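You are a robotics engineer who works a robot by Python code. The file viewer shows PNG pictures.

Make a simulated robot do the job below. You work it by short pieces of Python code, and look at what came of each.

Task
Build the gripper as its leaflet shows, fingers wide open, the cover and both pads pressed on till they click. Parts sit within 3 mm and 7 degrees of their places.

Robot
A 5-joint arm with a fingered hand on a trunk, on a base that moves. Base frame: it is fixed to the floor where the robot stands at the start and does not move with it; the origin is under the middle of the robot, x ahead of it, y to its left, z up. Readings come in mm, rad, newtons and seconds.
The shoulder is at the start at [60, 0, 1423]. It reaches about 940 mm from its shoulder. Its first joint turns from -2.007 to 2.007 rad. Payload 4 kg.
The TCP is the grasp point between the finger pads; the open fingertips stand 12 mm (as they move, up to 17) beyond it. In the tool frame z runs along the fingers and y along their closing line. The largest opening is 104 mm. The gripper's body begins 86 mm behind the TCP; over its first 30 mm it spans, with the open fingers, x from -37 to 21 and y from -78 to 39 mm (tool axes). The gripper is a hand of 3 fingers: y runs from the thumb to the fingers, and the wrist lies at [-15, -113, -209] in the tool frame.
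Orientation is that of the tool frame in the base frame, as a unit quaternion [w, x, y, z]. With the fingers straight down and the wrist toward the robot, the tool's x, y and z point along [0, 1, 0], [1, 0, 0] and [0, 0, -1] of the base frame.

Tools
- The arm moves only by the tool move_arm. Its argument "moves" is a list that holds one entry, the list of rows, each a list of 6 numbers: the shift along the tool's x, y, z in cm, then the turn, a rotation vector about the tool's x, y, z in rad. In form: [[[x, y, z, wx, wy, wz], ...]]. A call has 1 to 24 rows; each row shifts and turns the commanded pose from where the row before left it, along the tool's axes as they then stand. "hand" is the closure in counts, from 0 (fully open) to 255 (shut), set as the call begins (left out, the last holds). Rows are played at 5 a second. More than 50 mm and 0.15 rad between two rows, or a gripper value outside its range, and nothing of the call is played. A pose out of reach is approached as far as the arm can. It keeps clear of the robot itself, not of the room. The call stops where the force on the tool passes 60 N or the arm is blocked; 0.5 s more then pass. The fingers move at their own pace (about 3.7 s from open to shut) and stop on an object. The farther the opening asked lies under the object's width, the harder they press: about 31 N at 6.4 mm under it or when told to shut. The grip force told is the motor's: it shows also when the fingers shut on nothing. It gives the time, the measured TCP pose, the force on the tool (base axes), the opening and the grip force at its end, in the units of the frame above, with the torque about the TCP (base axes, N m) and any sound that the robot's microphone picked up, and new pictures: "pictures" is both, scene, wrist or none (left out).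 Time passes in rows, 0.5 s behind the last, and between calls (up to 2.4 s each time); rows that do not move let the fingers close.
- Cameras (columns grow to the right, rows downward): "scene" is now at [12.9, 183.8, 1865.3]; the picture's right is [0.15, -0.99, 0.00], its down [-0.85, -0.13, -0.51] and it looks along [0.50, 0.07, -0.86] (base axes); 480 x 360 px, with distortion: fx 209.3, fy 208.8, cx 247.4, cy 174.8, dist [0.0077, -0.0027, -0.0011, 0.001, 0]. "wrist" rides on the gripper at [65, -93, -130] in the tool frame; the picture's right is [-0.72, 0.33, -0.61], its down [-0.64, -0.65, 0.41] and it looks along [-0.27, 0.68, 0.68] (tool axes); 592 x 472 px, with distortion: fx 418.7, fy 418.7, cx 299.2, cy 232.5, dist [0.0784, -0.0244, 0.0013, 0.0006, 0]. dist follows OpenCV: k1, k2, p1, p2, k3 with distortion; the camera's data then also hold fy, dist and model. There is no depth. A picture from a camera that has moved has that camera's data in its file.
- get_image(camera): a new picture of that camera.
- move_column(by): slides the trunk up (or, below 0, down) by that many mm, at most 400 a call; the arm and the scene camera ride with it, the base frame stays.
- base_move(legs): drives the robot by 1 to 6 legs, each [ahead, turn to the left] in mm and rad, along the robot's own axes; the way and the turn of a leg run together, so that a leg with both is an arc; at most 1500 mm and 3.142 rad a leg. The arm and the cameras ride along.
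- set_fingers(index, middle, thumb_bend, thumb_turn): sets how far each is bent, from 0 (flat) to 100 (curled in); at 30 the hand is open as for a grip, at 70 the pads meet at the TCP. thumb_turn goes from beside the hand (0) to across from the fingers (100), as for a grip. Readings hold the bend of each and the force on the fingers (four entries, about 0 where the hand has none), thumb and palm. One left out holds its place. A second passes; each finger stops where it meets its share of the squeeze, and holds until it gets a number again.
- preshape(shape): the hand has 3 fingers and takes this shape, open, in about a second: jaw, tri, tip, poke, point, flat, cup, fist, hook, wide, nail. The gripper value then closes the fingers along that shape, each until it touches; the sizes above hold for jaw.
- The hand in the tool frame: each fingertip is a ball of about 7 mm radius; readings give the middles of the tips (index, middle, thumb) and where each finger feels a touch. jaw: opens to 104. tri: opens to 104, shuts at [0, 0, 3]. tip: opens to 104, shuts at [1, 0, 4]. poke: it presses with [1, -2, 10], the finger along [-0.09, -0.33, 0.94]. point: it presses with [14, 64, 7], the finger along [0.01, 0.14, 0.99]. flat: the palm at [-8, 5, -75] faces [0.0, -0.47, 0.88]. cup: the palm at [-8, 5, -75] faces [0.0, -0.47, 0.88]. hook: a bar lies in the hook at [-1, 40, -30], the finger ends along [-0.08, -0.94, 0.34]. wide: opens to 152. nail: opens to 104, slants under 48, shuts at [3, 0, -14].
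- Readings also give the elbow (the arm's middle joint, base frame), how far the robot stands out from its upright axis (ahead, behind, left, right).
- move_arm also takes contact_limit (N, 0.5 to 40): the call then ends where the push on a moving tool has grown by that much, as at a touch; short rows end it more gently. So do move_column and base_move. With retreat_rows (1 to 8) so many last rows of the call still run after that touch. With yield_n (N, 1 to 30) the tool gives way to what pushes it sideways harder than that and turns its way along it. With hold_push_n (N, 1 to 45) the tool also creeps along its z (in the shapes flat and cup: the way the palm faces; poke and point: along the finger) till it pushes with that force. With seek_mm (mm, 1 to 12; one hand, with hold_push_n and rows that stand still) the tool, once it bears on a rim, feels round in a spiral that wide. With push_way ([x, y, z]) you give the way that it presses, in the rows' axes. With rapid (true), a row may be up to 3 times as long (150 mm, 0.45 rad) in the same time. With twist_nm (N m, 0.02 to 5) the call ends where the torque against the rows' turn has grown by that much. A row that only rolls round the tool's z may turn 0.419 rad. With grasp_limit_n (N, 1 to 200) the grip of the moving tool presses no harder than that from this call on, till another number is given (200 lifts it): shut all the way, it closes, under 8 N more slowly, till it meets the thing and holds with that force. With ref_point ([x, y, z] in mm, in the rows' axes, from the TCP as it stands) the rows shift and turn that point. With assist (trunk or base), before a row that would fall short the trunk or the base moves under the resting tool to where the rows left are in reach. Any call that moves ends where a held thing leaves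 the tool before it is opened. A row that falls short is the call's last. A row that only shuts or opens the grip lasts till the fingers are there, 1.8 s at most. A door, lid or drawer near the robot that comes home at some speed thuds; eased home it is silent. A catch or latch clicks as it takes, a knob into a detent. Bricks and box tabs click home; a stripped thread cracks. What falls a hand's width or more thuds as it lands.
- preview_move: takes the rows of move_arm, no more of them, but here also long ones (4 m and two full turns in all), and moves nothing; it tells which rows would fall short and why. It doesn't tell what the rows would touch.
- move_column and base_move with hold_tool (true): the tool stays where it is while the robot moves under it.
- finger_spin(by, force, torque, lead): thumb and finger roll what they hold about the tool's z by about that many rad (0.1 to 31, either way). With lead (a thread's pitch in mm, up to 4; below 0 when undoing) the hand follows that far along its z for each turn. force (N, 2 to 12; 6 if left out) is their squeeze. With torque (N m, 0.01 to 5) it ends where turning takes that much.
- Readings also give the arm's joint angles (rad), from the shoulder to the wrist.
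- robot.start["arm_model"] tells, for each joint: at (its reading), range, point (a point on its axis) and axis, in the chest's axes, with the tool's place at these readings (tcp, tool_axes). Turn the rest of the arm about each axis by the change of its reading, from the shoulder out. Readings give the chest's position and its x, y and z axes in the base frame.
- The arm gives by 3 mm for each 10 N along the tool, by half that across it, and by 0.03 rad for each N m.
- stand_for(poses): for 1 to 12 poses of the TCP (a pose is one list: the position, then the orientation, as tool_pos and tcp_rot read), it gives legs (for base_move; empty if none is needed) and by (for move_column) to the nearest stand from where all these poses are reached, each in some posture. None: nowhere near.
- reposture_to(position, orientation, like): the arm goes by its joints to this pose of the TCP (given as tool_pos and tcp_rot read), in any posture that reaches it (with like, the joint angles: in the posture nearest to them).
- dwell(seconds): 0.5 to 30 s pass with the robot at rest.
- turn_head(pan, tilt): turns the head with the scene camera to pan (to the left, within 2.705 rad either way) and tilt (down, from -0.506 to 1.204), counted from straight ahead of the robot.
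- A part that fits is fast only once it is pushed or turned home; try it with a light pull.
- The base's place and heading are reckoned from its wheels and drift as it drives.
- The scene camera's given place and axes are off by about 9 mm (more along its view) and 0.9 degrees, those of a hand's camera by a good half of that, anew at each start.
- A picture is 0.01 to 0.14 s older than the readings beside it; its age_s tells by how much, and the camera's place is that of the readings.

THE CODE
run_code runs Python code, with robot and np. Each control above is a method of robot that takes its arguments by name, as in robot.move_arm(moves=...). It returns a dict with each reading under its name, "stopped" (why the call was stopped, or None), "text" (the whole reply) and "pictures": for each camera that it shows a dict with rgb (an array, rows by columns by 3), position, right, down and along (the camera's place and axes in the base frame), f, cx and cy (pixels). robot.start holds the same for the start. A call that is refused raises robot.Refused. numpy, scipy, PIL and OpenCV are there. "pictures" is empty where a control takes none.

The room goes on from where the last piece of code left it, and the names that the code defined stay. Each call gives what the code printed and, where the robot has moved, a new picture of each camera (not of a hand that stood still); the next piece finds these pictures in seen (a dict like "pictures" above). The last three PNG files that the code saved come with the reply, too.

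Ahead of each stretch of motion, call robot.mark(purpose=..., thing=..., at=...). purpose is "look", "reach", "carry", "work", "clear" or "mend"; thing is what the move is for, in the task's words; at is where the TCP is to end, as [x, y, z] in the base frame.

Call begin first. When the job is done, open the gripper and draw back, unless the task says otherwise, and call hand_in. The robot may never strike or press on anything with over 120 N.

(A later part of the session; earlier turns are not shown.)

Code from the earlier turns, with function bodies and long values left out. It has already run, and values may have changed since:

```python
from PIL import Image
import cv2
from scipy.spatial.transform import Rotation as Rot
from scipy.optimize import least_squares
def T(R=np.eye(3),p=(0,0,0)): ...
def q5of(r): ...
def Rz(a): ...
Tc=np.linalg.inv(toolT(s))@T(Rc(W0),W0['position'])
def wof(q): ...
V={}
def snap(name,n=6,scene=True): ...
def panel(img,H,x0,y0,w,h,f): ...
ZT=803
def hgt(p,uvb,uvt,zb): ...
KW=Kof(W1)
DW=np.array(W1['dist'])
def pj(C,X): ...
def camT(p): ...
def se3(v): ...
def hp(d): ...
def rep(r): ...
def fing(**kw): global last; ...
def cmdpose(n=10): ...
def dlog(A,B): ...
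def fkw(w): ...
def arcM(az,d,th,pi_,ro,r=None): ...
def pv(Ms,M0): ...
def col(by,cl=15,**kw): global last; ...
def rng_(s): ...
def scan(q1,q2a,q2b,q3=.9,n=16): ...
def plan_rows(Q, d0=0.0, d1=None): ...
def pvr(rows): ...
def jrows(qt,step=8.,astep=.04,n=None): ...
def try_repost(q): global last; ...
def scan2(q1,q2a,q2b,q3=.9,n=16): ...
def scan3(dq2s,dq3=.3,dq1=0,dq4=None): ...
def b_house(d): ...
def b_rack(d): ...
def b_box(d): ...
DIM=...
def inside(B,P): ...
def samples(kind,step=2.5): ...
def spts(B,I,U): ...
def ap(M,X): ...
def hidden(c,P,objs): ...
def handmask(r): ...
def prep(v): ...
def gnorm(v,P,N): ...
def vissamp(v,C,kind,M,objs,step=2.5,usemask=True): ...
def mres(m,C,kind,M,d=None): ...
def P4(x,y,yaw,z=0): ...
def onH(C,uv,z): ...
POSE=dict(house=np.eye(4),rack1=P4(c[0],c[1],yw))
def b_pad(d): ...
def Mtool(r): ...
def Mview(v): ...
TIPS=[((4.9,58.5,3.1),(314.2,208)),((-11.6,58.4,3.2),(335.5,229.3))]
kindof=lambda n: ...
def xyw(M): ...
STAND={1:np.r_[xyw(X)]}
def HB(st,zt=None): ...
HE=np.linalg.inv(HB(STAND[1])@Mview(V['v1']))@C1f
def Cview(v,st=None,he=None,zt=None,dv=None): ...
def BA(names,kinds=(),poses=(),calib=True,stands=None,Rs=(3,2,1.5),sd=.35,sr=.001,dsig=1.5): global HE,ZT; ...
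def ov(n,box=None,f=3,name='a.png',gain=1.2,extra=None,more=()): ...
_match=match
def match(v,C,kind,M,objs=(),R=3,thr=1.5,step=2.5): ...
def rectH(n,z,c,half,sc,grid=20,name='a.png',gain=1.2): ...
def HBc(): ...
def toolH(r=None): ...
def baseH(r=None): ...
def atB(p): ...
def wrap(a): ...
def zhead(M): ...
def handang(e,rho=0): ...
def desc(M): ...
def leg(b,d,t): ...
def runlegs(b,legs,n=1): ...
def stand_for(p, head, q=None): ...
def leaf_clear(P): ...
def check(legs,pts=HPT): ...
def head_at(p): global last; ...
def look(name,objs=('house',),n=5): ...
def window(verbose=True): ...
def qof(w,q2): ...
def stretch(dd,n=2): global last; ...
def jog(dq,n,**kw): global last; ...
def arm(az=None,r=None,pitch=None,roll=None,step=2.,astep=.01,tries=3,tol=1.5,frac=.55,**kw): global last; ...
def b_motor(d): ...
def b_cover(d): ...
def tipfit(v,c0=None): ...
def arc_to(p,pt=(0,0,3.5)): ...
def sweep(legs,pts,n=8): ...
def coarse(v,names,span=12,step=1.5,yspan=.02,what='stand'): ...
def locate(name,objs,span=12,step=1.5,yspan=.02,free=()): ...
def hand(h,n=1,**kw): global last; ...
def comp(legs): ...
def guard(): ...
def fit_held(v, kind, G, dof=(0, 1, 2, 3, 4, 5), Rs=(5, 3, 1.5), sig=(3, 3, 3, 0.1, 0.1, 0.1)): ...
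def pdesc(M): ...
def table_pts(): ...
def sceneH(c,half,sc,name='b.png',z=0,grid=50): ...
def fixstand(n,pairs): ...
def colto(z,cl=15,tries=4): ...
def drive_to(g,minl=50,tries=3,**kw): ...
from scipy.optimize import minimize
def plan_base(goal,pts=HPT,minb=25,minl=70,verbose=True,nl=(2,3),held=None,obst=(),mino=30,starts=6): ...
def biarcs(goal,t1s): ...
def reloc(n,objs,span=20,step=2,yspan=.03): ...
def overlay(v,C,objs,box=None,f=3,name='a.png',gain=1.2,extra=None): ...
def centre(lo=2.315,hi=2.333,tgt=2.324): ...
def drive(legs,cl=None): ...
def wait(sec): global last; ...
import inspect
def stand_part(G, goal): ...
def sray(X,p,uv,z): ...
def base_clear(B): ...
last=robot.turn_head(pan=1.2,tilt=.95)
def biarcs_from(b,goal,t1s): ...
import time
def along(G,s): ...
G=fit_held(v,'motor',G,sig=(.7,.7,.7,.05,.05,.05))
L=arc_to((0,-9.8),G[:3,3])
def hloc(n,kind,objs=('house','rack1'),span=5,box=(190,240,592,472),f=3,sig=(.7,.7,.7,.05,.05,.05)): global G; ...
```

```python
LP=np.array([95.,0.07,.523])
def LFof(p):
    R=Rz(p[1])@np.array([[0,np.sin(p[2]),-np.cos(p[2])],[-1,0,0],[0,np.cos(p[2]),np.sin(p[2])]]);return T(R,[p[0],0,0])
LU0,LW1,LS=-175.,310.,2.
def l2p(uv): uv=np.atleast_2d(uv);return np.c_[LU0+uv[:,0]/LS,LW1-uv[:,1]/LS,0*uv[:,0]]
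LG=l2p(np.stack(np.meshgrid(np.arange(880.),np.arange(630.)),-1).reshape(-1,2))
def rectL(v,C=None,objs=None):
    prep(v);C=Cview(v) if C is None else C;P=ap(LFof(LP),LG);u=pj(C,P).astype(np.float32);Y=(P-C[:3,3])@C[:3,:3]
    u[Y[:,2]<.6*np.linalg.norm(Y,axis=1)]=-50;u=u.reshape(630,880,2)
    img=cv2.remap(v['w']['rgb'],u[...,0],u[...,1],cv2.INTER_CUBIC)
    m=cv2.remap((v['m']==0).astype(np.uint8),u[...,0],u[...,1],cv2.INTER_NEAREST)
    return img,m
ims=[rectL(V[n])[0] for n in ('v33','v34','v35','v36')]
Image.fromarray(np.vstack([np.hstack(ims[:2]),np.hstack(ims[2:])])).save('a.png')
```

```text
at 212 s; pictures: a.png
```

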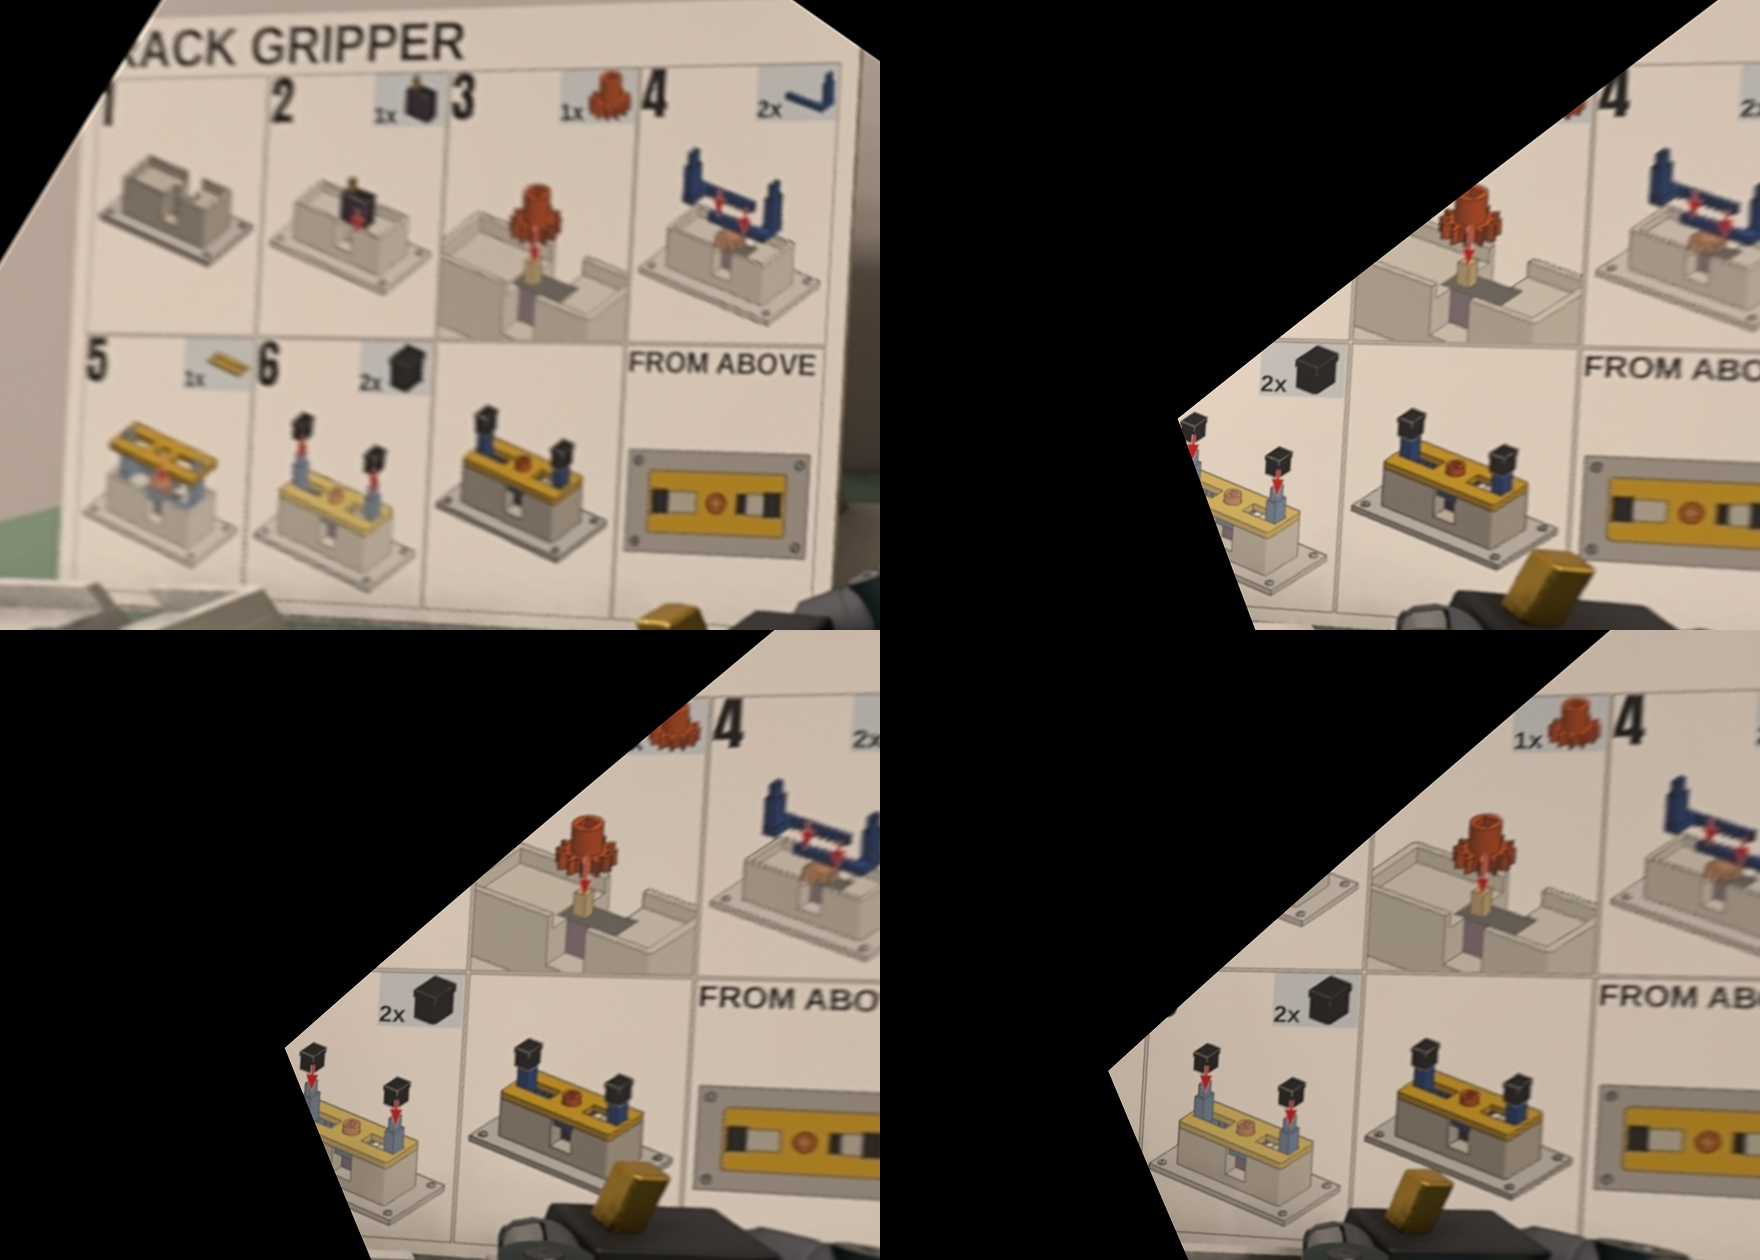

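```python
pa=np.array([(437,342),(627,343),(640,68),(406,367),(716,503)],float);pb_=np.array([(468,341),(696,346),(711,68),(434,369),(804,511)],float)
ua=pj(Cview(V['v33']),ap(LFof(LP),l2p(pa)));ub=pj(Cview(V['v35']),ap(LFof(LP),l2p(pb_)))
def rays(uv): return np.c_[cv2.undistortPoints(np.array(uv,float)[:,None],KW,DW)[:,0],np.ones(len(uv))]
def onL(C,q,p):
    X=np.linalg.inv(LFof(p))@C;d=q@X[:3,:3].T;return X[:3,3]-d*(X[2,3]/d[:,2:3])
o=least_squares(lambda p:(onL(Cview(V['v33']),rays(ua),p)-onL(Cview(V['v35']),rays(ub),p))[:,:2].ravel(),LP);print(o.x,o.fun.round(1));LP=o.x
ims=[rectL(V[n])[0] for n in ('v33','v34','v1','v3','v5','v6','v7','v22','v29')]
Image.fromarray(np.vstack([np.hstack(ims[i:i+3]) for i in (0,3,6)])).resize((1760,1260)).save('a.png')
```

```text
[88.802 -0.044  0.521] [ 0.7 -1.1 -0.   0.1 -0.1  1.4 -0.6  0.3  0.   0.3]
at 212 s; pictures: a.png
```

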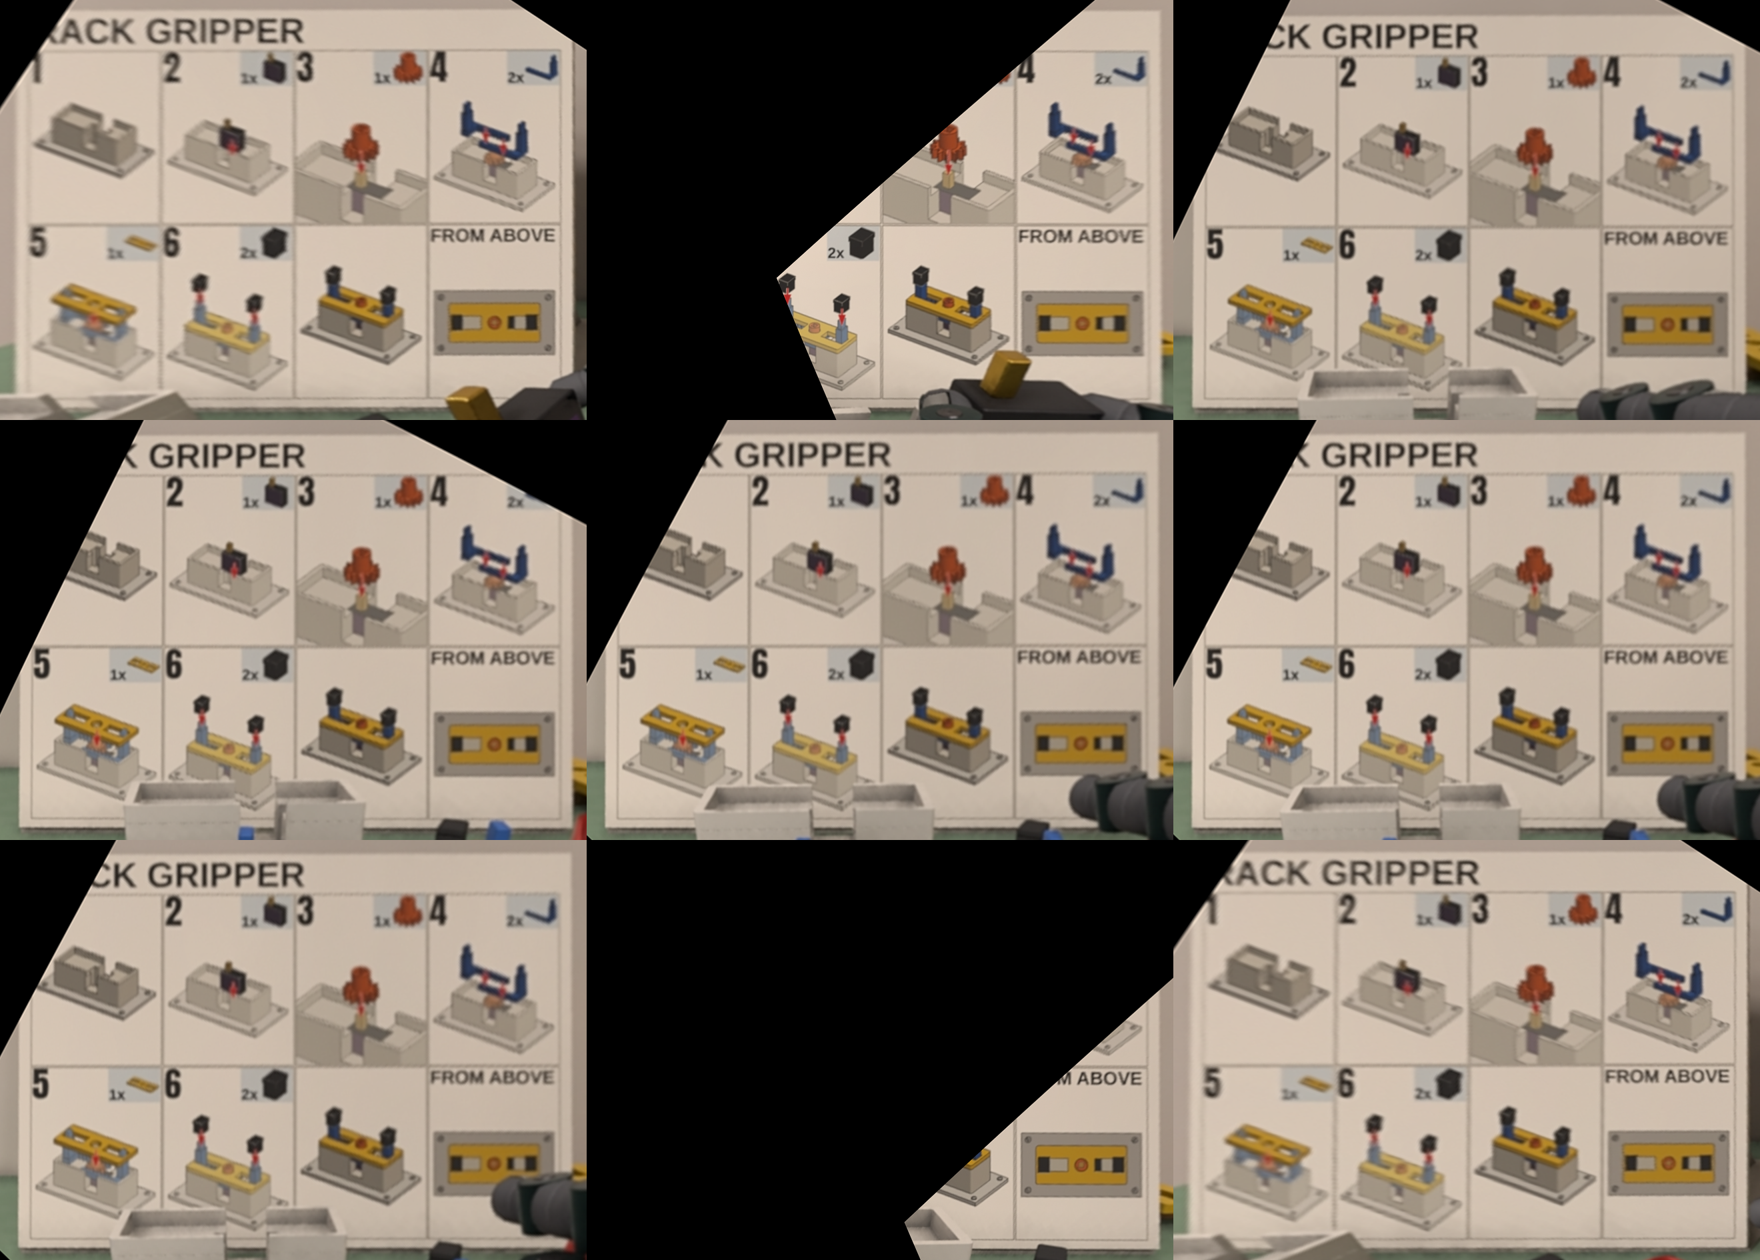

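```python
def bandL(img): 
    g=np.log(img.astype(np.float32).mean(2)+25);return cv2.GaussianBlur(g,(0,0),1.6)
REFI,REFM=rectL(V['v5']);REFG=bandL(REFI)
mk=cv2.erode(REFM,np.ones((41,41),np.uint8));mk[535:]=0;mk[:40]=0;mk[:,:50]=0;mk[:,845:]=0
LM=cv2.goodFeaturesToTrack(REFG,220,.01,15,mask=mk,blockSize=13)[:,0].round().astype(int);print(len(LM))
def lmatch(v,R=10,h=16,thr=.9):
    C=Cview(v);img,m=rectL(v,C);g=bandL(img);g=cv2.copyMakeBorder(g,90,90,90,90,cv2.BORDER_REPLICATE);m=cv2.copyMakeBorder(m,90,90,90,90,cv2.BORDER_CONSTANT,value=0);I=[];U=[]
    for i,(x,y) in enumerate(LM):
        if not m[y+90,x+90]: continue
        t=REFG[y-h:y+h+1,x-h:x+h+1];s=cv2.matchTemplate(g[y+90-h-R:y+91+h+R,x+90-h-R:x+91+h+R],t,cv2.TM_CCOEFF_NORMED)
        b,a=np.unravel_index(s.argmax(),s.shape)
        if s[b,a]<thr or min(a,b)==0 or max(a,b)==2*R: continue
        X,Y=x+a-R+90,y+b-R+90
        if not m[Y-h-2:Y+h+3,X-h-2:X+h+3].all(): continue
        gr=np.array([s[b,a+1]-s[b,a-1],s[b+1,a]-s[b-1,a]])/2;hxy=(s[b+1,a+1]+s[b-1,a-1]-s[b+1,a-1]-s[b-1,a+1])/4
        H=np.array([[s[b,a+1]+s[b,a-1]-2*s[b,a],hxy],[hxy,s[b+1,a]+s[b-1,a]-2*s[b,a]]])
        if np.linalg.eigvalsh(H).max()>-2e-3: continue
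        d=-np.linalg.solve(H,gr)
        if abs(d).max()>1.2: continue
        I.append(i);U.append([x+a-R+d[0],y+b-R+d[1]])
    if len(I)<4: v['L']=None;return 0
    U=np.array(U);F=LFof(LP);u=pj(C,ap(F,l2p(U)));P=l2p(U)
    J=np.stack([pj(C,ap(F,P+[1,0,0]))-u,pj(C,ap(F,P+[0,1,0]))-u],-1)
    v['L']=dict(I=np.array(I),u=u,q=rays(u),J=J);return len(I)
LV=['v1','v3','v5','v6','v7','v22','v29','v30','v33','v34','v35','v36']
for n in LV:
    V[n]['objs']=[o for o in V[n]['objs'] if o not in ('motor',)]
print([lmatch(V[n],14) for n in LV])
rob=lambda e,s:np.sign(e)*np.sqrt(np.log1p((e/s)**2))
def BA2(names,kinds=(),poses=(),calib=True,Rs=(2,1.5),sd=.45,sr=.0015,dsig=1.5):
    global HE,ZT,LP,LXY,LN
    vs=[V[n] for n in names];sts=sorted({v['st'] for v in vs});D0={k:DIM[k].copy() for k in kinds};ls=[v['L'] for v in vs]
    Wm=np.zeros((len(LM),2,2))+np.eye(2)*1e-9
    for l in ls:
        if l: l['W']=np.einsum('nij,nik->njk',l['J'],l['J']);np.add.at(Wm,l['I'],l['W'])
    Wi=np.linalg.inv(Wm);keep={}
    for R in Rs:
        ms=[[(n,match(v,Cview(v),kindof(n),POSE[n],[(kindof(k),POSE[k]) for k in v['objs'] if k!=n],R,step=2.5 if n=='house' else 1.2)) for n in v['objs']] for v in vs]
        E=np.linalg.inv(Tc)@HE;he0=np.r_[E[:3,3],Rot.from_matrix(E[:3,:3]).as_rotvec()]
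        parts=[('he',he0),('zt',[ZT])]*calib+[('lp',LP)]+[(('st',k),STAND[k]) for k in sts]+[(('dv',i),v['dv']) for i,v in enumerate(vs)]+[(('dim',k),DIM[k]) for k in kinds]+[(('pose',k),xyw(POSE[k])) for k in poses]
        idx=np.cumsum([0]+[len(p[1]) for p in parts]);un=lambda x:{p[0]:x[a:b] for p,a,b in zip(parts,idx,idx[1:])}
        def f(x):
            P=un(x);he=Tc@se3(P['he']) if calib else HE;zt=P['zt'][0] if calib else ZT;out=[];acc=np.zeros((len(LM),2));ps=[]
            for i,v in enumerate(vs):
                C=Cview(v,P.get(('st',v['st'])),he,zt,P['dv',i])
                for n,m in ms[i]: out.append(rob(mres(m,C,kindof(n),P4(*P['pose',n],POSE[n][2,3]) if n in poses else POSE[n],P.get(('dim',kindof(n)))),.4)*.4)
                out.append(P['dv',i]/([sd]*3+[sr]*3))
                l=ls[i]
                if l: p=onL(C,l['q'],P['lp'])[:,:2];np.add.at(acc,l['I'],np.einsum('nij,nj->ni',l['W'],p));ps.append((l,p))
            pm=np.einsum('nij,nj->ni',Wi,acc);keep['pm']=pm;keep['e']=[np.einsum('nij,nj->ni',l['J'],p-pm[l['I']]) for l,p in ps]
            out+=[rob(e.ravel(),.25) for e in keep['e']]
            if calib: out+=[P['he']/([4,4,5]+[.01]*3),((pj(he,[a for a,b in TIPS])-[b for a,b in TIPS])/1.).ravel()]
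            for k in kinds: out.append((P['dim',k]-D0[k])/dsig)
            return np.concatenate(out)
        x0=np.concatenate([p[1] for p in parts]).astype(float);o=least_squares(f,x0,x_scale='jac',max_nfev=25);P=un(o.x);f(o.x)
        if calib: HE=Tc@se3(P['he']);ZT=P['zt'][0]
        LP=P['lp']
        for k in sts: STAND[k]=P['st',k]
        for i,v in enumerate(vs): v['dv']=P['dv',i]
        for k in kinds: DIM[k]=P['dim',k]
        for k in poses: POSE[k]=P4(*P['pose',k],POSE[k][2,3])
    LXY=ap(LFof(LP),np.c_[keep['pm'],np.zeros(len(LM))]);LN=Wm[:,0,0]>1e-6
    S=un(np.sqrt(abs(np.diag(np.linalg.pinv(o.jac.T@o.jac)))))
    for k in P:
        if k[0] not in('dv','st'): print(k,P[k],'+-',S[k] if k[0]!='dim' else '')
    print('leaf med',[round(float(np.median(abs(e))),2) for e in keep['e']])
    for n,v,mm in zip(names,vs,ms): print(n,v['dv'][:3].round(2),(v['dv'][3:]*1000).round(1),[(n,len(m['I']),round(float(np.median(abs(mres(m,Cview(v),kindof(n),POSE[n])/m['w']))),2)) for n,m in mm if len(m['I'])])
import copy;BK=copy.deepcopy((HE,ZT,STAND,DIM,POSE))
t0=time.time();BA2(LV,calib=False,Rs=(3,2));print(time.time()-t0,desc(toolH()@se3(V['v36']['dv'])))
```

```text
209
[209, 202, 209, 207, 203, 21, 209, 177, 209, 98, 102, 121]
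lp [87.852 -0.051  0.528] +- [0.108 0.001 0.   ]
leaf med [0.04, 0.04, 0.03, 0.03, 0.03, 0.06, 0.04, 0.04, 0.04, 0.04, 0.04, 0.04]
v1 [-0.59  0.12 -0.29] [ 0.3  0.9 -1.3] [('house', 340, 0.23), ('rack1', 347, 0.25), ('pad1', 125, 0.38)]
v3 [-0.34 -0.37 -0.41] [ 1.5 -0.4 -0.2] [('house', 305, 0.25), ('rack1', 348, 0.24), ('pad1', 147, 0.37)]
v5 [-0.19 -0.15  0.05] [-0.1 -0.1  1.6] [('house', 383, 0.26), ('rack1', 133, 0.27)]
v6 [0.59 0.7  0.21] [-1.6  1.4  0.1] [('house', 383, 0.25)]
v7 [ 0.14 -0.43  0.63] [-0.8  0.2  0.8] [('house', 340, 0.26), ('rack1', 78, 0.27)]
v22 [ 0.57  0.03 -0.13] [-0.5  1.9 -1.9] [('house', 125, 0.38)]
v29 [-0.48 -0.06  0.17] [0.5 1.4 1.6] [('house', 356, 0.44), ('cover', 67, 0.95)]
v30 [ 0.52 -0.87 -0.02] [1.  1.4 1.6] [('house', 160, 0.68), ('cover', 279, 0.72)]
v33 [-0.86  0.88  0.02] [0.  0.4 4.8] [('house', 361, 0.44)]
v34 [-1.44 -0.09  0.31] [-0.2 -1.7 -1.5] [('house', 179, 0.36), ('rack1', 151, 0.68)]
v35 [-1.59 -0.09  0.35] [-0.4 -1.5 -2. ] [('house', 186, 0.37), ('rack1', 73, 0.37)]
v36 [-0.87 -0.05  0.19] [-0.4 -1.1 -2.1] [('house', 126, 0.35), ('rack1', 1, 1.04)]
24.452563762664795 xyz [-1.8 -7.  74.7] head -2.5 e 12.4 rho 3.4
at 212 s; pictures: none, as the robot has not moved
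```

```python
REFI,REFM=rectL(V['v5']);REFG=bandL(REFI)
print([lmatch(V[n],8) for n in LV])
t0=time.time();BA2(LV,kinds=('house','rack','pad','cover'),poses=('rack1','pad1','cover'),calib=True,Rs=(2.5,1.5));print(time.time()-t0,desc(toolH()@se3(V['v36']['dv'])))
print(HE,BK[0][:3,3],BK[1])
```

```text
[208, 201, 208, 206, 202, 21, 208, 176, 207, 98, 101, 120]
he [ 1.038  4.178 -1.549 -0.009  0.011 -0.005] +- [0.78  0.553 2.345 0.002 0.003 0.002]
zt [799.365] +- [1.187]
lp [88.639 -0.047  0.525] +- [0.411 0.001 0.001]
('dim', 'house') [ 47.548  89.585   4.188  28.83   67.326  53.124   4.436   4.944  42.671   2.692 -23.24   18.859  10.312  10.072 -30.295] +- 
('dim', 'rack') [ 8.713  5.762 42.785  6.42   3.236 58.228 24.726  5.999 71.414  9.254] +- 
('dim', 'pad') [10.656  8.432 17.309 12.272  8.449 22.075] +- 
('dim', 'cover') [29.775 67.538  7.959  9.049 20.021 62.988 -1.157] +- 
('pose', 'rack1') [-95.886   4.225  -0.101] +- [0.424 0.119 0.003]
('pose', 'pad1') [-83.415 111.694   0.086] +- [0.657 0.51  0.008]
('pose', 'cover') [ 209.385 -319.517    1.647] +- [2.321 1.513 0.003]
leaf med [0.03, 0.03, 0.02, 0.02, 0.03, 0.03, 0.04, 0.04, 0.04, 0.03, 0.03, 0.03]
v1 [ 0.02  0.25 -0.07] [ 0.3  0.7 -0.8] [('house', 341, 0.24), ('rack1', 343, 0.13), ('pad1', 133, 0.12)]
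v3 [ 0.09 -0.3  -0.06] [ 1.5 -0.9  0.5] [('house', 296, 0.24), ('rack1', 345, 0.12), ('pad1', 153, 0.13)]
v5 [-0.34 -0.14 -0.17] [ 0.3 -1.   1.4] [('house', 362, 0.24), ('rack1', 124, 0.19)]
v6 [ 0.43  0.79 -0.06] [-1.   0.5  0. ] [('house', 366, 0.24)]
v7 [ 0.12 -0.55  0.29] [-0.5 -0.6  0.6] [('house', 326, 0.27), ('rack1', 67, 0.26)]
v22 [ 0.79  0.05 -0.17] [-0.2  1.7 -0.7] [('house', 117, 0.23)]
v29 [-0.07 -0.09  0.03] [-0.   1.2 -0.9] [('house', 363, 0.34), ('cover', 68, 0.1)]
v30 [ 0.34 -0.79  0.12] [ 0.5  1.  -0.9] [('house', 156, 0.51), ('cover', 293, 0.1)]
v33 [-0.45  0.86 -0.11] [-0.5  0.1  2.3] [('house', 364, 0.35)]
v34 [-0.44 -0.03  0.1 ] [ 0.1 -1.4 -0. ] [('house', 171, 0.19), ('rack1', 140, 0.2)]
v35 [-0.55 -0.03  0.12] [-0.1 -1.  -0.7] [('house', 183, 0.19), ('rack1', 76, 0.34)]
v36 [ 0.05  0.   -0.01] [-0.2 -0.5 -0.9] [('house', 119, 0.23)]
54.57827591896057 xyz [-7.3 -0.3 79. ] head -2.0 e 12.3 rho 3.3
[[  -0.715   -0.64    -0.281   62.357]
 [   0.322   -0.658    0.681  -96.064]
 [  -0.621    0.396    0.677 -130.586]
 [   0.       0.       0.       1.   ]] [  64.677 -100.462 -136.462] 802.6928984992454
at 212 s; pictures: none, as the robot has not moved
```

```python
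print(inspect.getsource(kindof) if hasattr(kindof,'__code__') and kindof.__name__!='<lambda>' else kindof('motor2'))
def lfit(n,objs=None,Rs=(30,6),sd=.5,sr=.0015,edges=True,verbose=True):
    # localise one view from the leaflet (and the edges of known parts)
    v=V[n];k=v['st'];M0=HB(STAND[k])@Mview(v)
    if objs is not None: v['objs']=list(objs)
    for it,R in enumerate(Rs):
        if not lmatch(v,R): print('no leaflet');return
        l=v['L'];ok=LN[l['I']];X=LXY[l['I']][ok];u=l['u'][ok]
        ms=[(o,match(v,Cview(v),kindof(o),POSE[o],[(kindof(a),POSE[a]) for a in v['objs'] if a!=o],1.5,step=2.5 if o=='house' else 1.2)) for o in v['objs']] if (it and edges) else []
        def f(x,s):
            C=Cview(v,x[:3],dv=x[3:]);return np.concatenate([rob((pj(C,X)-u).ravel(),s),x[3:]/([sd]*3+[sr]*3)]+[rob(mres(m,C,kindof(o),POSE[o]),.4)*.4 for o,m in ms])
        x=np.r_[STAND[k],v['dv']]
        for s in ((8,1,.25) if it==0 else (.25,)): x=least_squares(f,x,x_scale='jac',args=(s,)).x
        STAND[k]=x[:3];v['dv']=x[3:]
    if verbose: print(n,'leaf',len(X),np.median(abs(pj(Cview(v),X)-u)).round(2),[(o,len(m['I']),round(float(np.median(abs(mres(m,Cview(v),kindof(o),POSE[o])/m['w']))),2)) for o,m in ms if len(m['I'])],'dv',v['dv'][:3].round(1),desc(HB(STAND[k])@Mview(v)@se3(v['dv'])),'shift',dlog(M0,HB(STAND[k])@Mview(v))[[0,1,5]].round(1))
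for n in ('v28','v32'): lfit(n,['house','cover'])
POSE['motor2']=POSE['motor'].copy()
coarse(V['v29'],['motor2'],8,1,.1,'pose');coarse(V['v32'],['motor'],6,1,.05,'pose')
for n in ('v29','v30'): V[n]['objs']=['house','cover','motor2']
V['v32']['objs']=['house','cover','motor']
LV=['v1','v3','v5','v6','v7','v22','v29','v30','v32','v33','v34','v35','v36']
BA2(LV,kinds=('house','rack','pad','cover','motor'),poses=('rack1','pad1','cover','motor','motor2'),calib=True,Rs=(2.5,1.5))
G1=G.copy();G1[:3,3]+=HE[:3,3]-BK[0][:3,3]
G1=fit_held(V['v36'],'motor',G1,sig=(9,9,9,.1,.1,.1));print(ap(np.linalg.inv(G1),np.array(V['v36']['r']['fingertips']))[[0,2]],pdesc(toolH()@G1))
ov('v29',None,2)
```

```text
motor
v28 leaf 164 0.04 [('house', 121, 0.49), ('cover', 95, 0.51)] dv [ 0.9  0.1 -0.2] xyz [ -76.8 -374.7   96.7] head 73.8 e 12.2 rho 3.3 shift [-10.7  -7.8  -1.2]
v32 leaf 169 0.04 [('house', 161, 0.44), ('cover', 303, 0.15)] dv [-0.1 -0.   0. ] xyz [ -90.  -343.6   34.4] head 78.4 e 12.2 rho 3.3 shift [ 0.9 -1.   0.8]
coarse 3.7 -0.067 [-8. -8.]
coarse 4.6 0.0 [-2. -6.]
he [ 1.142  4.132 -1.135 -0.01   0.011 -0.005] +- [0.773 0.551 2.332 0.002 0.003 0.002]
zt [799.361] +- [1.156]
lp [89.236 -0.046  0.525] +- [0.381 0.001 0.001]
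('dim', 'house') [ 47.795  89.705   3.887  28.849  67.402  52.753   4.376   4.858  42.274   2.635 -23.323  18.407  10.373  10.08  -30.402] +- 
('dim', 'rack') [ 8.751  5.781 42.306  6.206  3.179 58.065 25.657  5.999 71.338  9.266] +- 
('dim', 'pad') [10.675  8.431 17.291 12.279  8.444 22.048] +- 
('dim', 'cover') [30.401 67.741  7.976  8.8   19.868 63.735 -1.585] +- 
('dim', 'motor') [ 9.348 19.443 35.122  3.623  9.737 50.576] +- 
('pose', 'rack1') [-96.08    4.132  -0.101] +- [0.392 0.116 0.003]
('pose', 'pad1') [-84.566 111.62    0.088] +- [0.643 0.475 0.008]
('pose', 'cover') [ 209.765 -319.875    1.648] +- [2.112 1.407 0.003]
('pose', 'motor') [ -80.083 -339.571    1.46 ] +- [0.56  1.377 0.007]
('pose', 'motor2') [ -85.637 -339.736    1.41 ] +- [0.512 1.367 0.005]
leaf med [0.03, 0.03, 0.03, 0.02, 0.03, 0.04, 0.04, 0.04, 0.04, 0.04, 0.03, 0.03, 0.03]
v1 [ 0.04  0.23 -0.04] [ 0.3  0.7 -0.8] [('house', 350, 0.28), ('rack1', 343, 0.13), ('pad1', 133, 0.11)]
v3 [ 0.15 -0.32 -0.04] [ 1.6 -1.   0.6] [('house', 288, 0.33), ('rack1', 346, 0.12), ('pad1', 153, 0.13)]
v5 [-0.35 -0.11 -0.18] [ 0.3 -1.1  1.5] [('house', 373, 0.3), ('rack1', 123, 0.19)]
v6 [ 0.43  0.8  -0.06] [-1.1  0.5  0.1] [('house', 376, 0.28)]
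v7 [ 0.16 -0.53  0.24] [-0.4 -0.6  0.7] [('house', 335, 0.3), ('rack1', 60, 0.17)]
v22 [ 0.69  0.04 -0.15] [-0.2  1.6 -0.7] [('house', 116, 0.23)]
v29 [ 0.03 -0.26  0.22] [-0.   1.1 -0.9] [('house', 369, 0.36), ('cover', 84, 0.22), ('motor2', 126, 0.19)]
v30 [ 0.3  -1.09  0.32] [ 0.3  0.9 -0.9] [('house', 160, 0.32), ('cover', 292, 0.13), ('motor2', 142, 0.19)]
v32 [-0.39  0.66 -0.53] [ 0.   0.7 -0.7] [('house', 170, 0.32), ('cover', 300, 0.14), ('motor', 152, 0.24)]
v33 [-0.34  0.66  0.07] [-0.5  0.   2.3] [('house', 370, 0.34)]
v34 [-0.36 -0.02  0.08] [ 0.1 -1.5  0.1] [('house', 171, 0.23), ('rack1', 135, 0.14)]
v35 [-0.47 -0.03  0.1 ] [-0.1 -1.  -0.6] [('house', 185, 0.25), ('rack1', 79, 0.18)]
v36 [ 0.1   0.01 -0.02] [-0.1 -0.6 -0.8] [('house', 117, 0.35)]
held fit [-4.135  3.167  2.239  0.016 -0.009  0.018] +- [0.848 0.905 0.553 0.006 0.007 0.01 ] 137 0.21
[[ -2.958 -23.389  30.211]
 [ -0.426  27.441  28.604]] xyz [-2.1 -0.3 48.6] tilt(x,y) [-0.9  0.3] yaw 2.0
at 212 s; pictures: a.png
```

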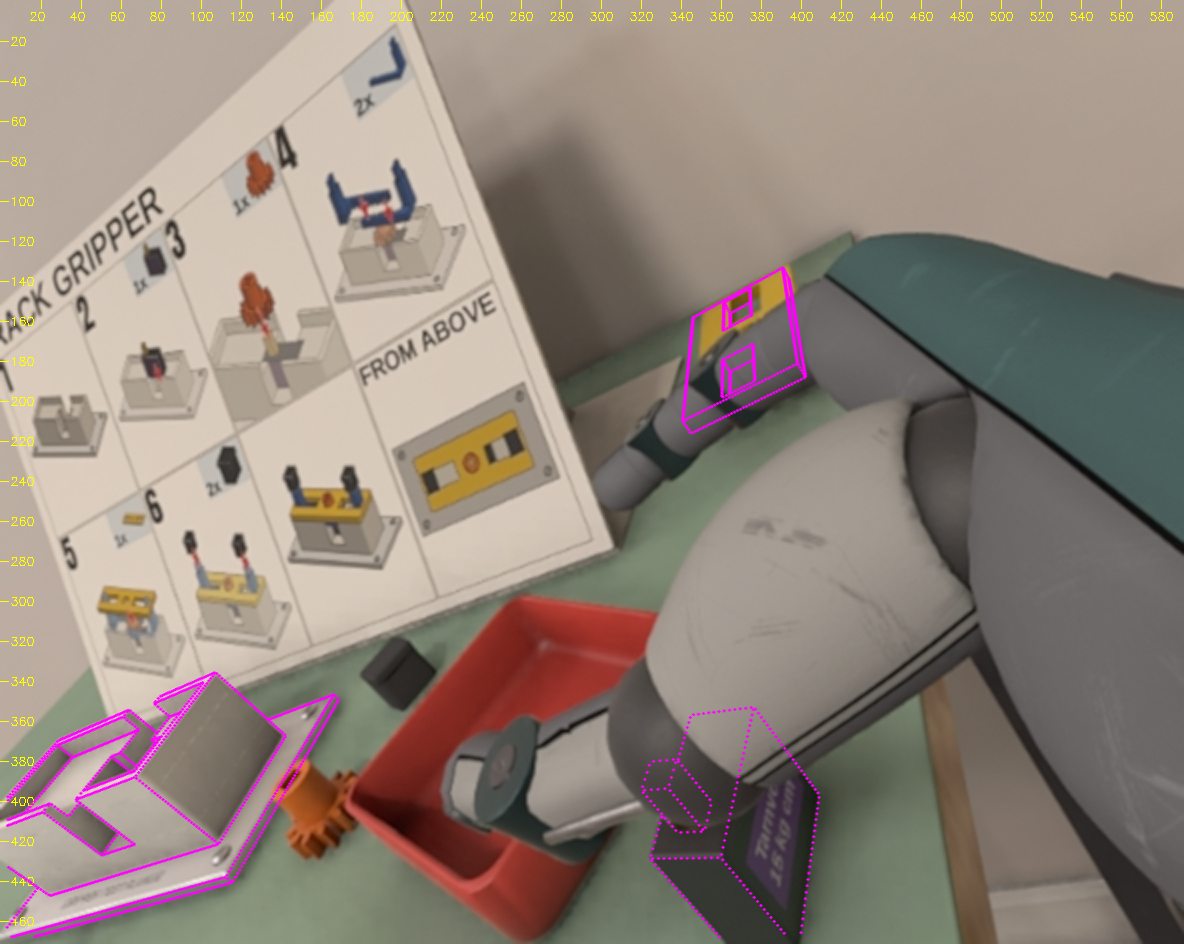

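```python
def fit_held2(v,kind,G,z=None,sz=.4,ysym=None,dims=False,Rs=(3,1.5),sig=(5,5,5,.1,.1,.1),zpts=None,dsig=.4):
    G0=G.copy();x=np.zeros(6+len(DIM[kind])*dims);sig=np.r_[sig,[dsig]*(len(x)-6)];D0=DIM[kind].copy();MT=Cview(v)@np.linalg.inv(HE);tips=np.array(v['r']['fingertips'])[[0,2]].mean(0)
    for R in Rs:
        m=match(v,HE,kind,G0@se3(x[:6]),(),R,step=.8)
        def f(p):
            g=G0@se3(p[:6]);o=[rob(mres(m,HE,kind,g,D0+p[6:] if dims else None),.4)*.4,p/sig]
            if z is not None: o.append([((ap(MT@g,zpts)[:,2].min() if zpts is not None else (MT@g)[2,3])-z)/sz])
            if ysym is not None: o.append([(ap(np.linalg.inv(g),tips)[0,ysym[0]]-ysym[1])/ysym[2]])
            return np.concatenate(o)
        o=least_squares(f,x,x_scale='jac');x=o.x
        if dims: DIM[kind]=D0+x[6:]
    g=G0@se3(x[:6]);print('held',pdesc(MT@g),'+-',np.sqrt(np.diag(np.linalg.inv(o.jac.T@o.jac)))[:6].round(3),len(m['I']),np.median(abs(mres(m,HE,kind,g)/m['w'])).round(2),'tips',ap(np.linalg.inv(g),np.array(v['r']['fingertips'])[[0,2]]).round(1).tolist(),DIM[kind] if dims else '')
    return g
G=fit_held2(V['v36'],'motor',G1,z=47.8,ysym=(1,0,1.),dims=True)
v=V['v36'];ov('v36',(200,240,400,420),6,'a.png',1.6,more=[('motor',toolH()@se3(v['dv'])@G)])
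print(arc_to((0,-10.2),G[:3,3]))
```

```text
held xyz [-1.8 -0.7 48.3] tilt(x,y) [-0.7  0.6] yaw 1.6 +- [0.646 0.696 0.349 0.009 0.008 0.013] 170 0.12 tips [[-3.1, -23.2, 30.5], [-0.9, 27.7, 29.1]] [ 9.431 19.323 35.273  3.481  9.521 50.947]
arc [22.15   0.022] final head -0.6932082676294486
[array([22.15 ,  0.022])]
at 212 s; pictures: a.png
```

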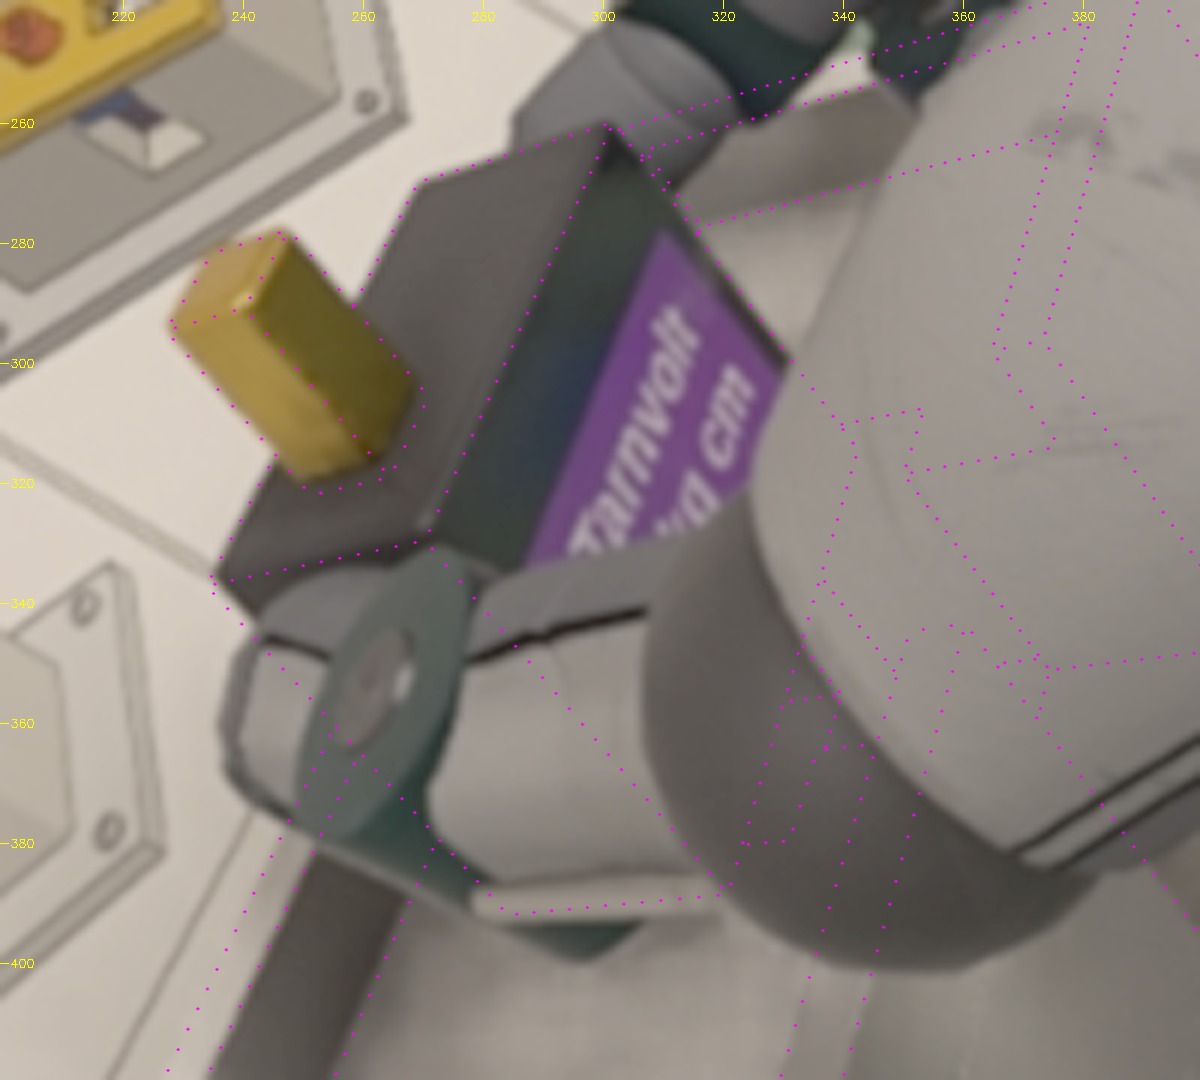

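```python
def loop3(goal,pt=(0,0,3.5),box=None,n=3,starts=12,wb=.1):
    b=baseH();M=np.linalg.inv(P4(*b))@toolH();P=ap(M,pt)[0];rg=np.random.default_rng(1);best=[]
    lg=lambda x:x.reshape(-1,2)*[100,.15]
    def path(x):
        B=runlegs(b,lg(x),4);c,s=np.cos(B[:,2]),np.sin(B[:,2]);return np.c_[B[:,0]+c*P[0]-s*P[1],B[:,1]+s*P[0]+c*P[1]]
    cost=lambda x:(np.sqrt((np.diff(path(x),axis=0)**2).sum(1)+.01).sum()+wb*np.sqrt(lg(x)[:,0]**2+1).sum())/100
    eq=lambda x:(lambda e:np.r_[(e[:2]-goal[:2])/10,wrap(e[2]-goal[2])*30])(runlegs(b,lg(x))[-1])
    cons=[dict(type='eq',fun=eq)]
    if box: cons.append(dict(type='ineq',fun=lambda x:(lambda p:np.r_[p[:,0]-box[0],box[1]-p[:,0],p[:,1]-box[2],box[3]-p[:,1]]/50)(path(x)[1:-1])))
    for k in range(starts):
        o=minimize(cost,rg.normal(size=2*n),constraints=cons,method='SLSQP',options=dict(maxiter=150))
        if abs(eq(o.x)).max()<5e-3 and (not box or cons[1]['fun'](o.x).min()>-.02): best.append((o.fun,o.x))
    best.sort(key=lambda t:t[0]);x=best[0][1];print('loop',lg(x).round(3).tolist(),'via',path(x)[::4].round(0).tolist(),'clear',np.round(check(lg(x))));return lg(x)
st=stand_part(G,(0,-10.2,np.radians(.3)));print(baseH(),st)
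L=loop3(st,G[:3,3],box=(-60,15,-120,60))
```

```text
[-512.103  446.983   -1.942] [-500.022  448.899   -1.964]
loop [[162.127, 0.157], [-167.621, -0.287], [-0.602, 0.108]] via [[-2.0, -1.0], [15.0, -71.0], [-53.0, -62.0], [-0.0, -10.0]] clear [ 31. 107.]
at 212 s; pictures: none, as the robot has not moved
```

```python
print(wof(q5of(last)))
stretch(.5);q=q5of(last);d=q[1]-2.324
jog([0,-d,0,d,0],6)
def hloc(n,kind,objs=('house',),box=(190,240,592,472),f=3,sig=(.5,.5,.5,.02,.02,.02),Rs=(30,6),**kw):
    global G
    v=look(n,list(objs));lfit(n,Rs=Rs)
    G=fit_held2(v,kind,G,sig=sig,**kw);M=toolH()@se3(v['dv'])@G
    ov(n,box,f,'a.png',1.2,more=[(kind,M)]);return M
M=hloc('v37','motor');print(arc_to((0,-10.2),G[:3,3]),wof(q5of(last)))
```

```text
[   1.244  418.613 -557.022    1.707    1.395]
t 212.3 tcp [487.4, 305.9, 877.7] q [-1.244  2.332  0.321 -0.948  1.395] col 1458.4 F [1.2, -0.4, -0.2] w 34.0 11.0 ['touch: [[-0.1, 19.3, 4.1], -, [0.2, -22.1, 3.2]]']
t 213.0 tcp [487.1, 305.9, 876.5] q [-1.244  2.34   0.304 -0.937  1.395] col 1458.4 F [-1.0, 0.7, -1.3] w 34.0 12.3 ['touch: [[0.0, 19.4, 3.6], -, [0.4, -22.3, 3.3]]', "stopped in row 2: the arm was blocked (arm near the robot's body); the commanded pose is now the measured one"]
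v37 leaf 111 0.05 [('house', 118, 0.42)] dv [-0.6 -0.   0.1] xyz [-7.2  0.1 78.4] head -1.9 e 12.4 rho 3.3 shift [-0.5  0.7  0.4]
held xyz [-1.3 -0.9 47.7] tilt(x,y) [-0.7  0.6] yaw 1.5 +- [0.301 0.322 0.2   0.004 0.005 0.006] 170 0.13 tips [[-3.1, -23.1, 30.5], [-0.9, 27.7, 29.1]] 
arc [20.423  0.019] final head -0.8286857976850128
[array([20.423,  0.019])] [   1.244  419.938 -556.68     1.707    1.395]
at 213 s; pictures: scene, wrist, a.png
```

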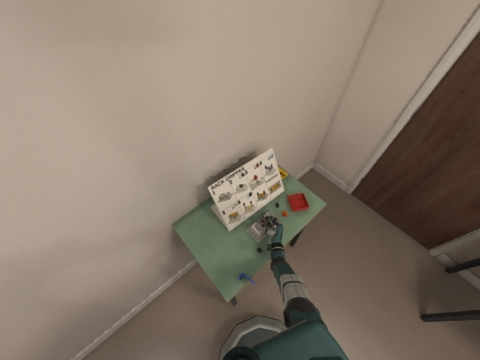

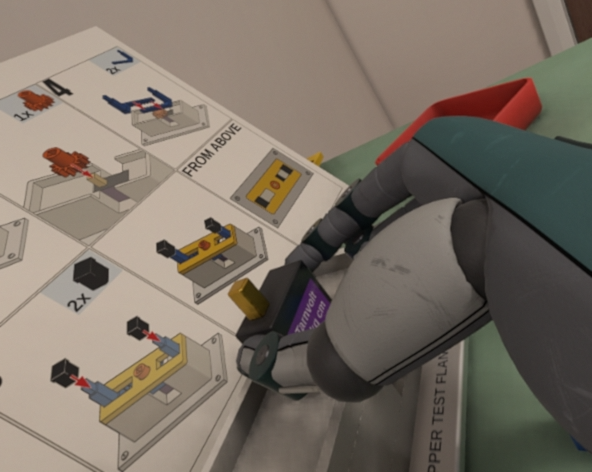

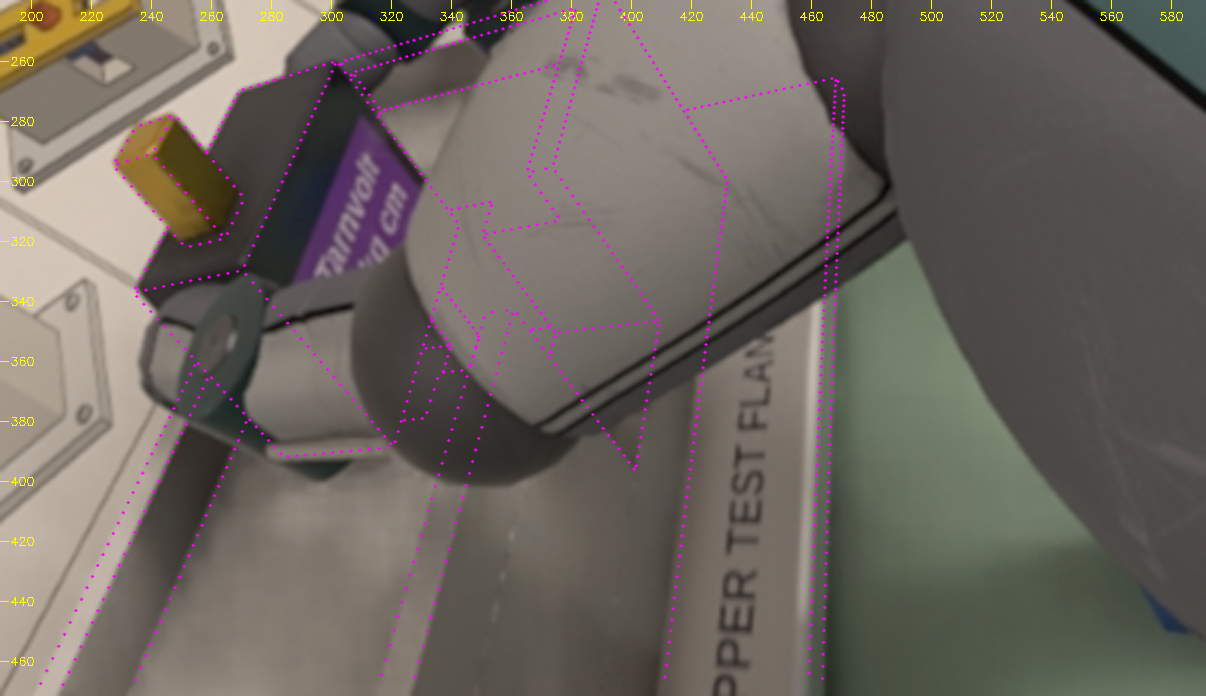

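```python
print(window())
q=q5of(last);d=q[1]-2.325
Q=[q+np.array([0,-d,0.004,d-.002,0])*(i+1)/5 for i in range(5)]
print(robot.preview_move(moves=[plan_rows(Q)])['text'])
```

```text
window -1 .............###.##..### 2.3205
window 1 .......#................ 2.3505
[np.float64(2.3205), np.float64(2.3505)]
every row is in reach
fingertips at the last pose, as now bent (base frame): [[507.0, 285.0, 884.0], [439.0, 281.0, 887.0], [485.0, 330.0, 881.0]]
at 213 s; pictures: scene, wrist
```

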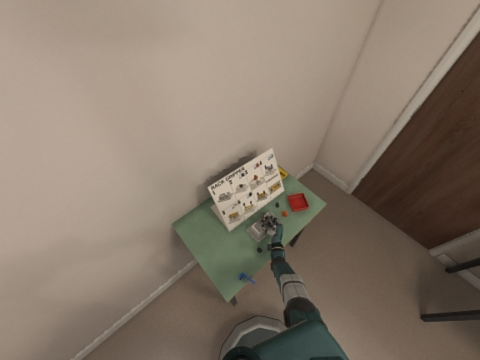

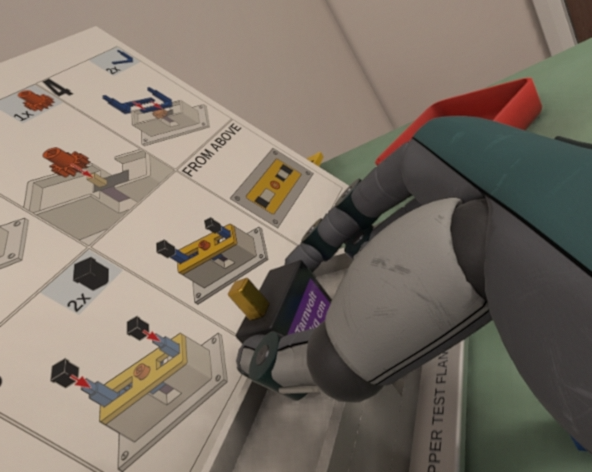

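```python
jog([0,-d,0.004,d-.002,0],5)
M=hloc('v37','motor');print(arc_to((0,-10.2),G[:3,3]),wof(q5of(last)))
```

```text
t 214.2 tcp [493.3, 303.7, 882.6] q [-1.244  2.321  0.319 -0.934  1.395] col 1458.4 F [-0.6, -0.1, -0.2] w 34.0 11.9 ['touch: [[0.0, 18.7, 3.3], -, [0.3, -22.1, 2.1]]']
v37 leaf 109 0.05 [('house', 119, 0.34)] dv [-0.7 -0.   0.2] xyz [-2.6 -3.8 83.5] head -1.9 e 12.4 rho 3.3 shift [-0.  0. -0.]
held xyz [ 3.4 -4.8 52.7] tilt(x,y) [-0.7  0.6] yaw 1.5 +- [0.305 0.326 0.204 0.004 0.006 0.007] 172 0.14 tips [[-3.1, -23.1, 30.5], [-1.0, 27.8, 29.1]] 
arc [ 2.845 -0.005] final head -2.2250006263142823
[array([ 2.845, -0.005])] [   1.244  426.068 -551.683    1.706    1.395]
at 214 s; pictures: scene, wrist, a.png
```

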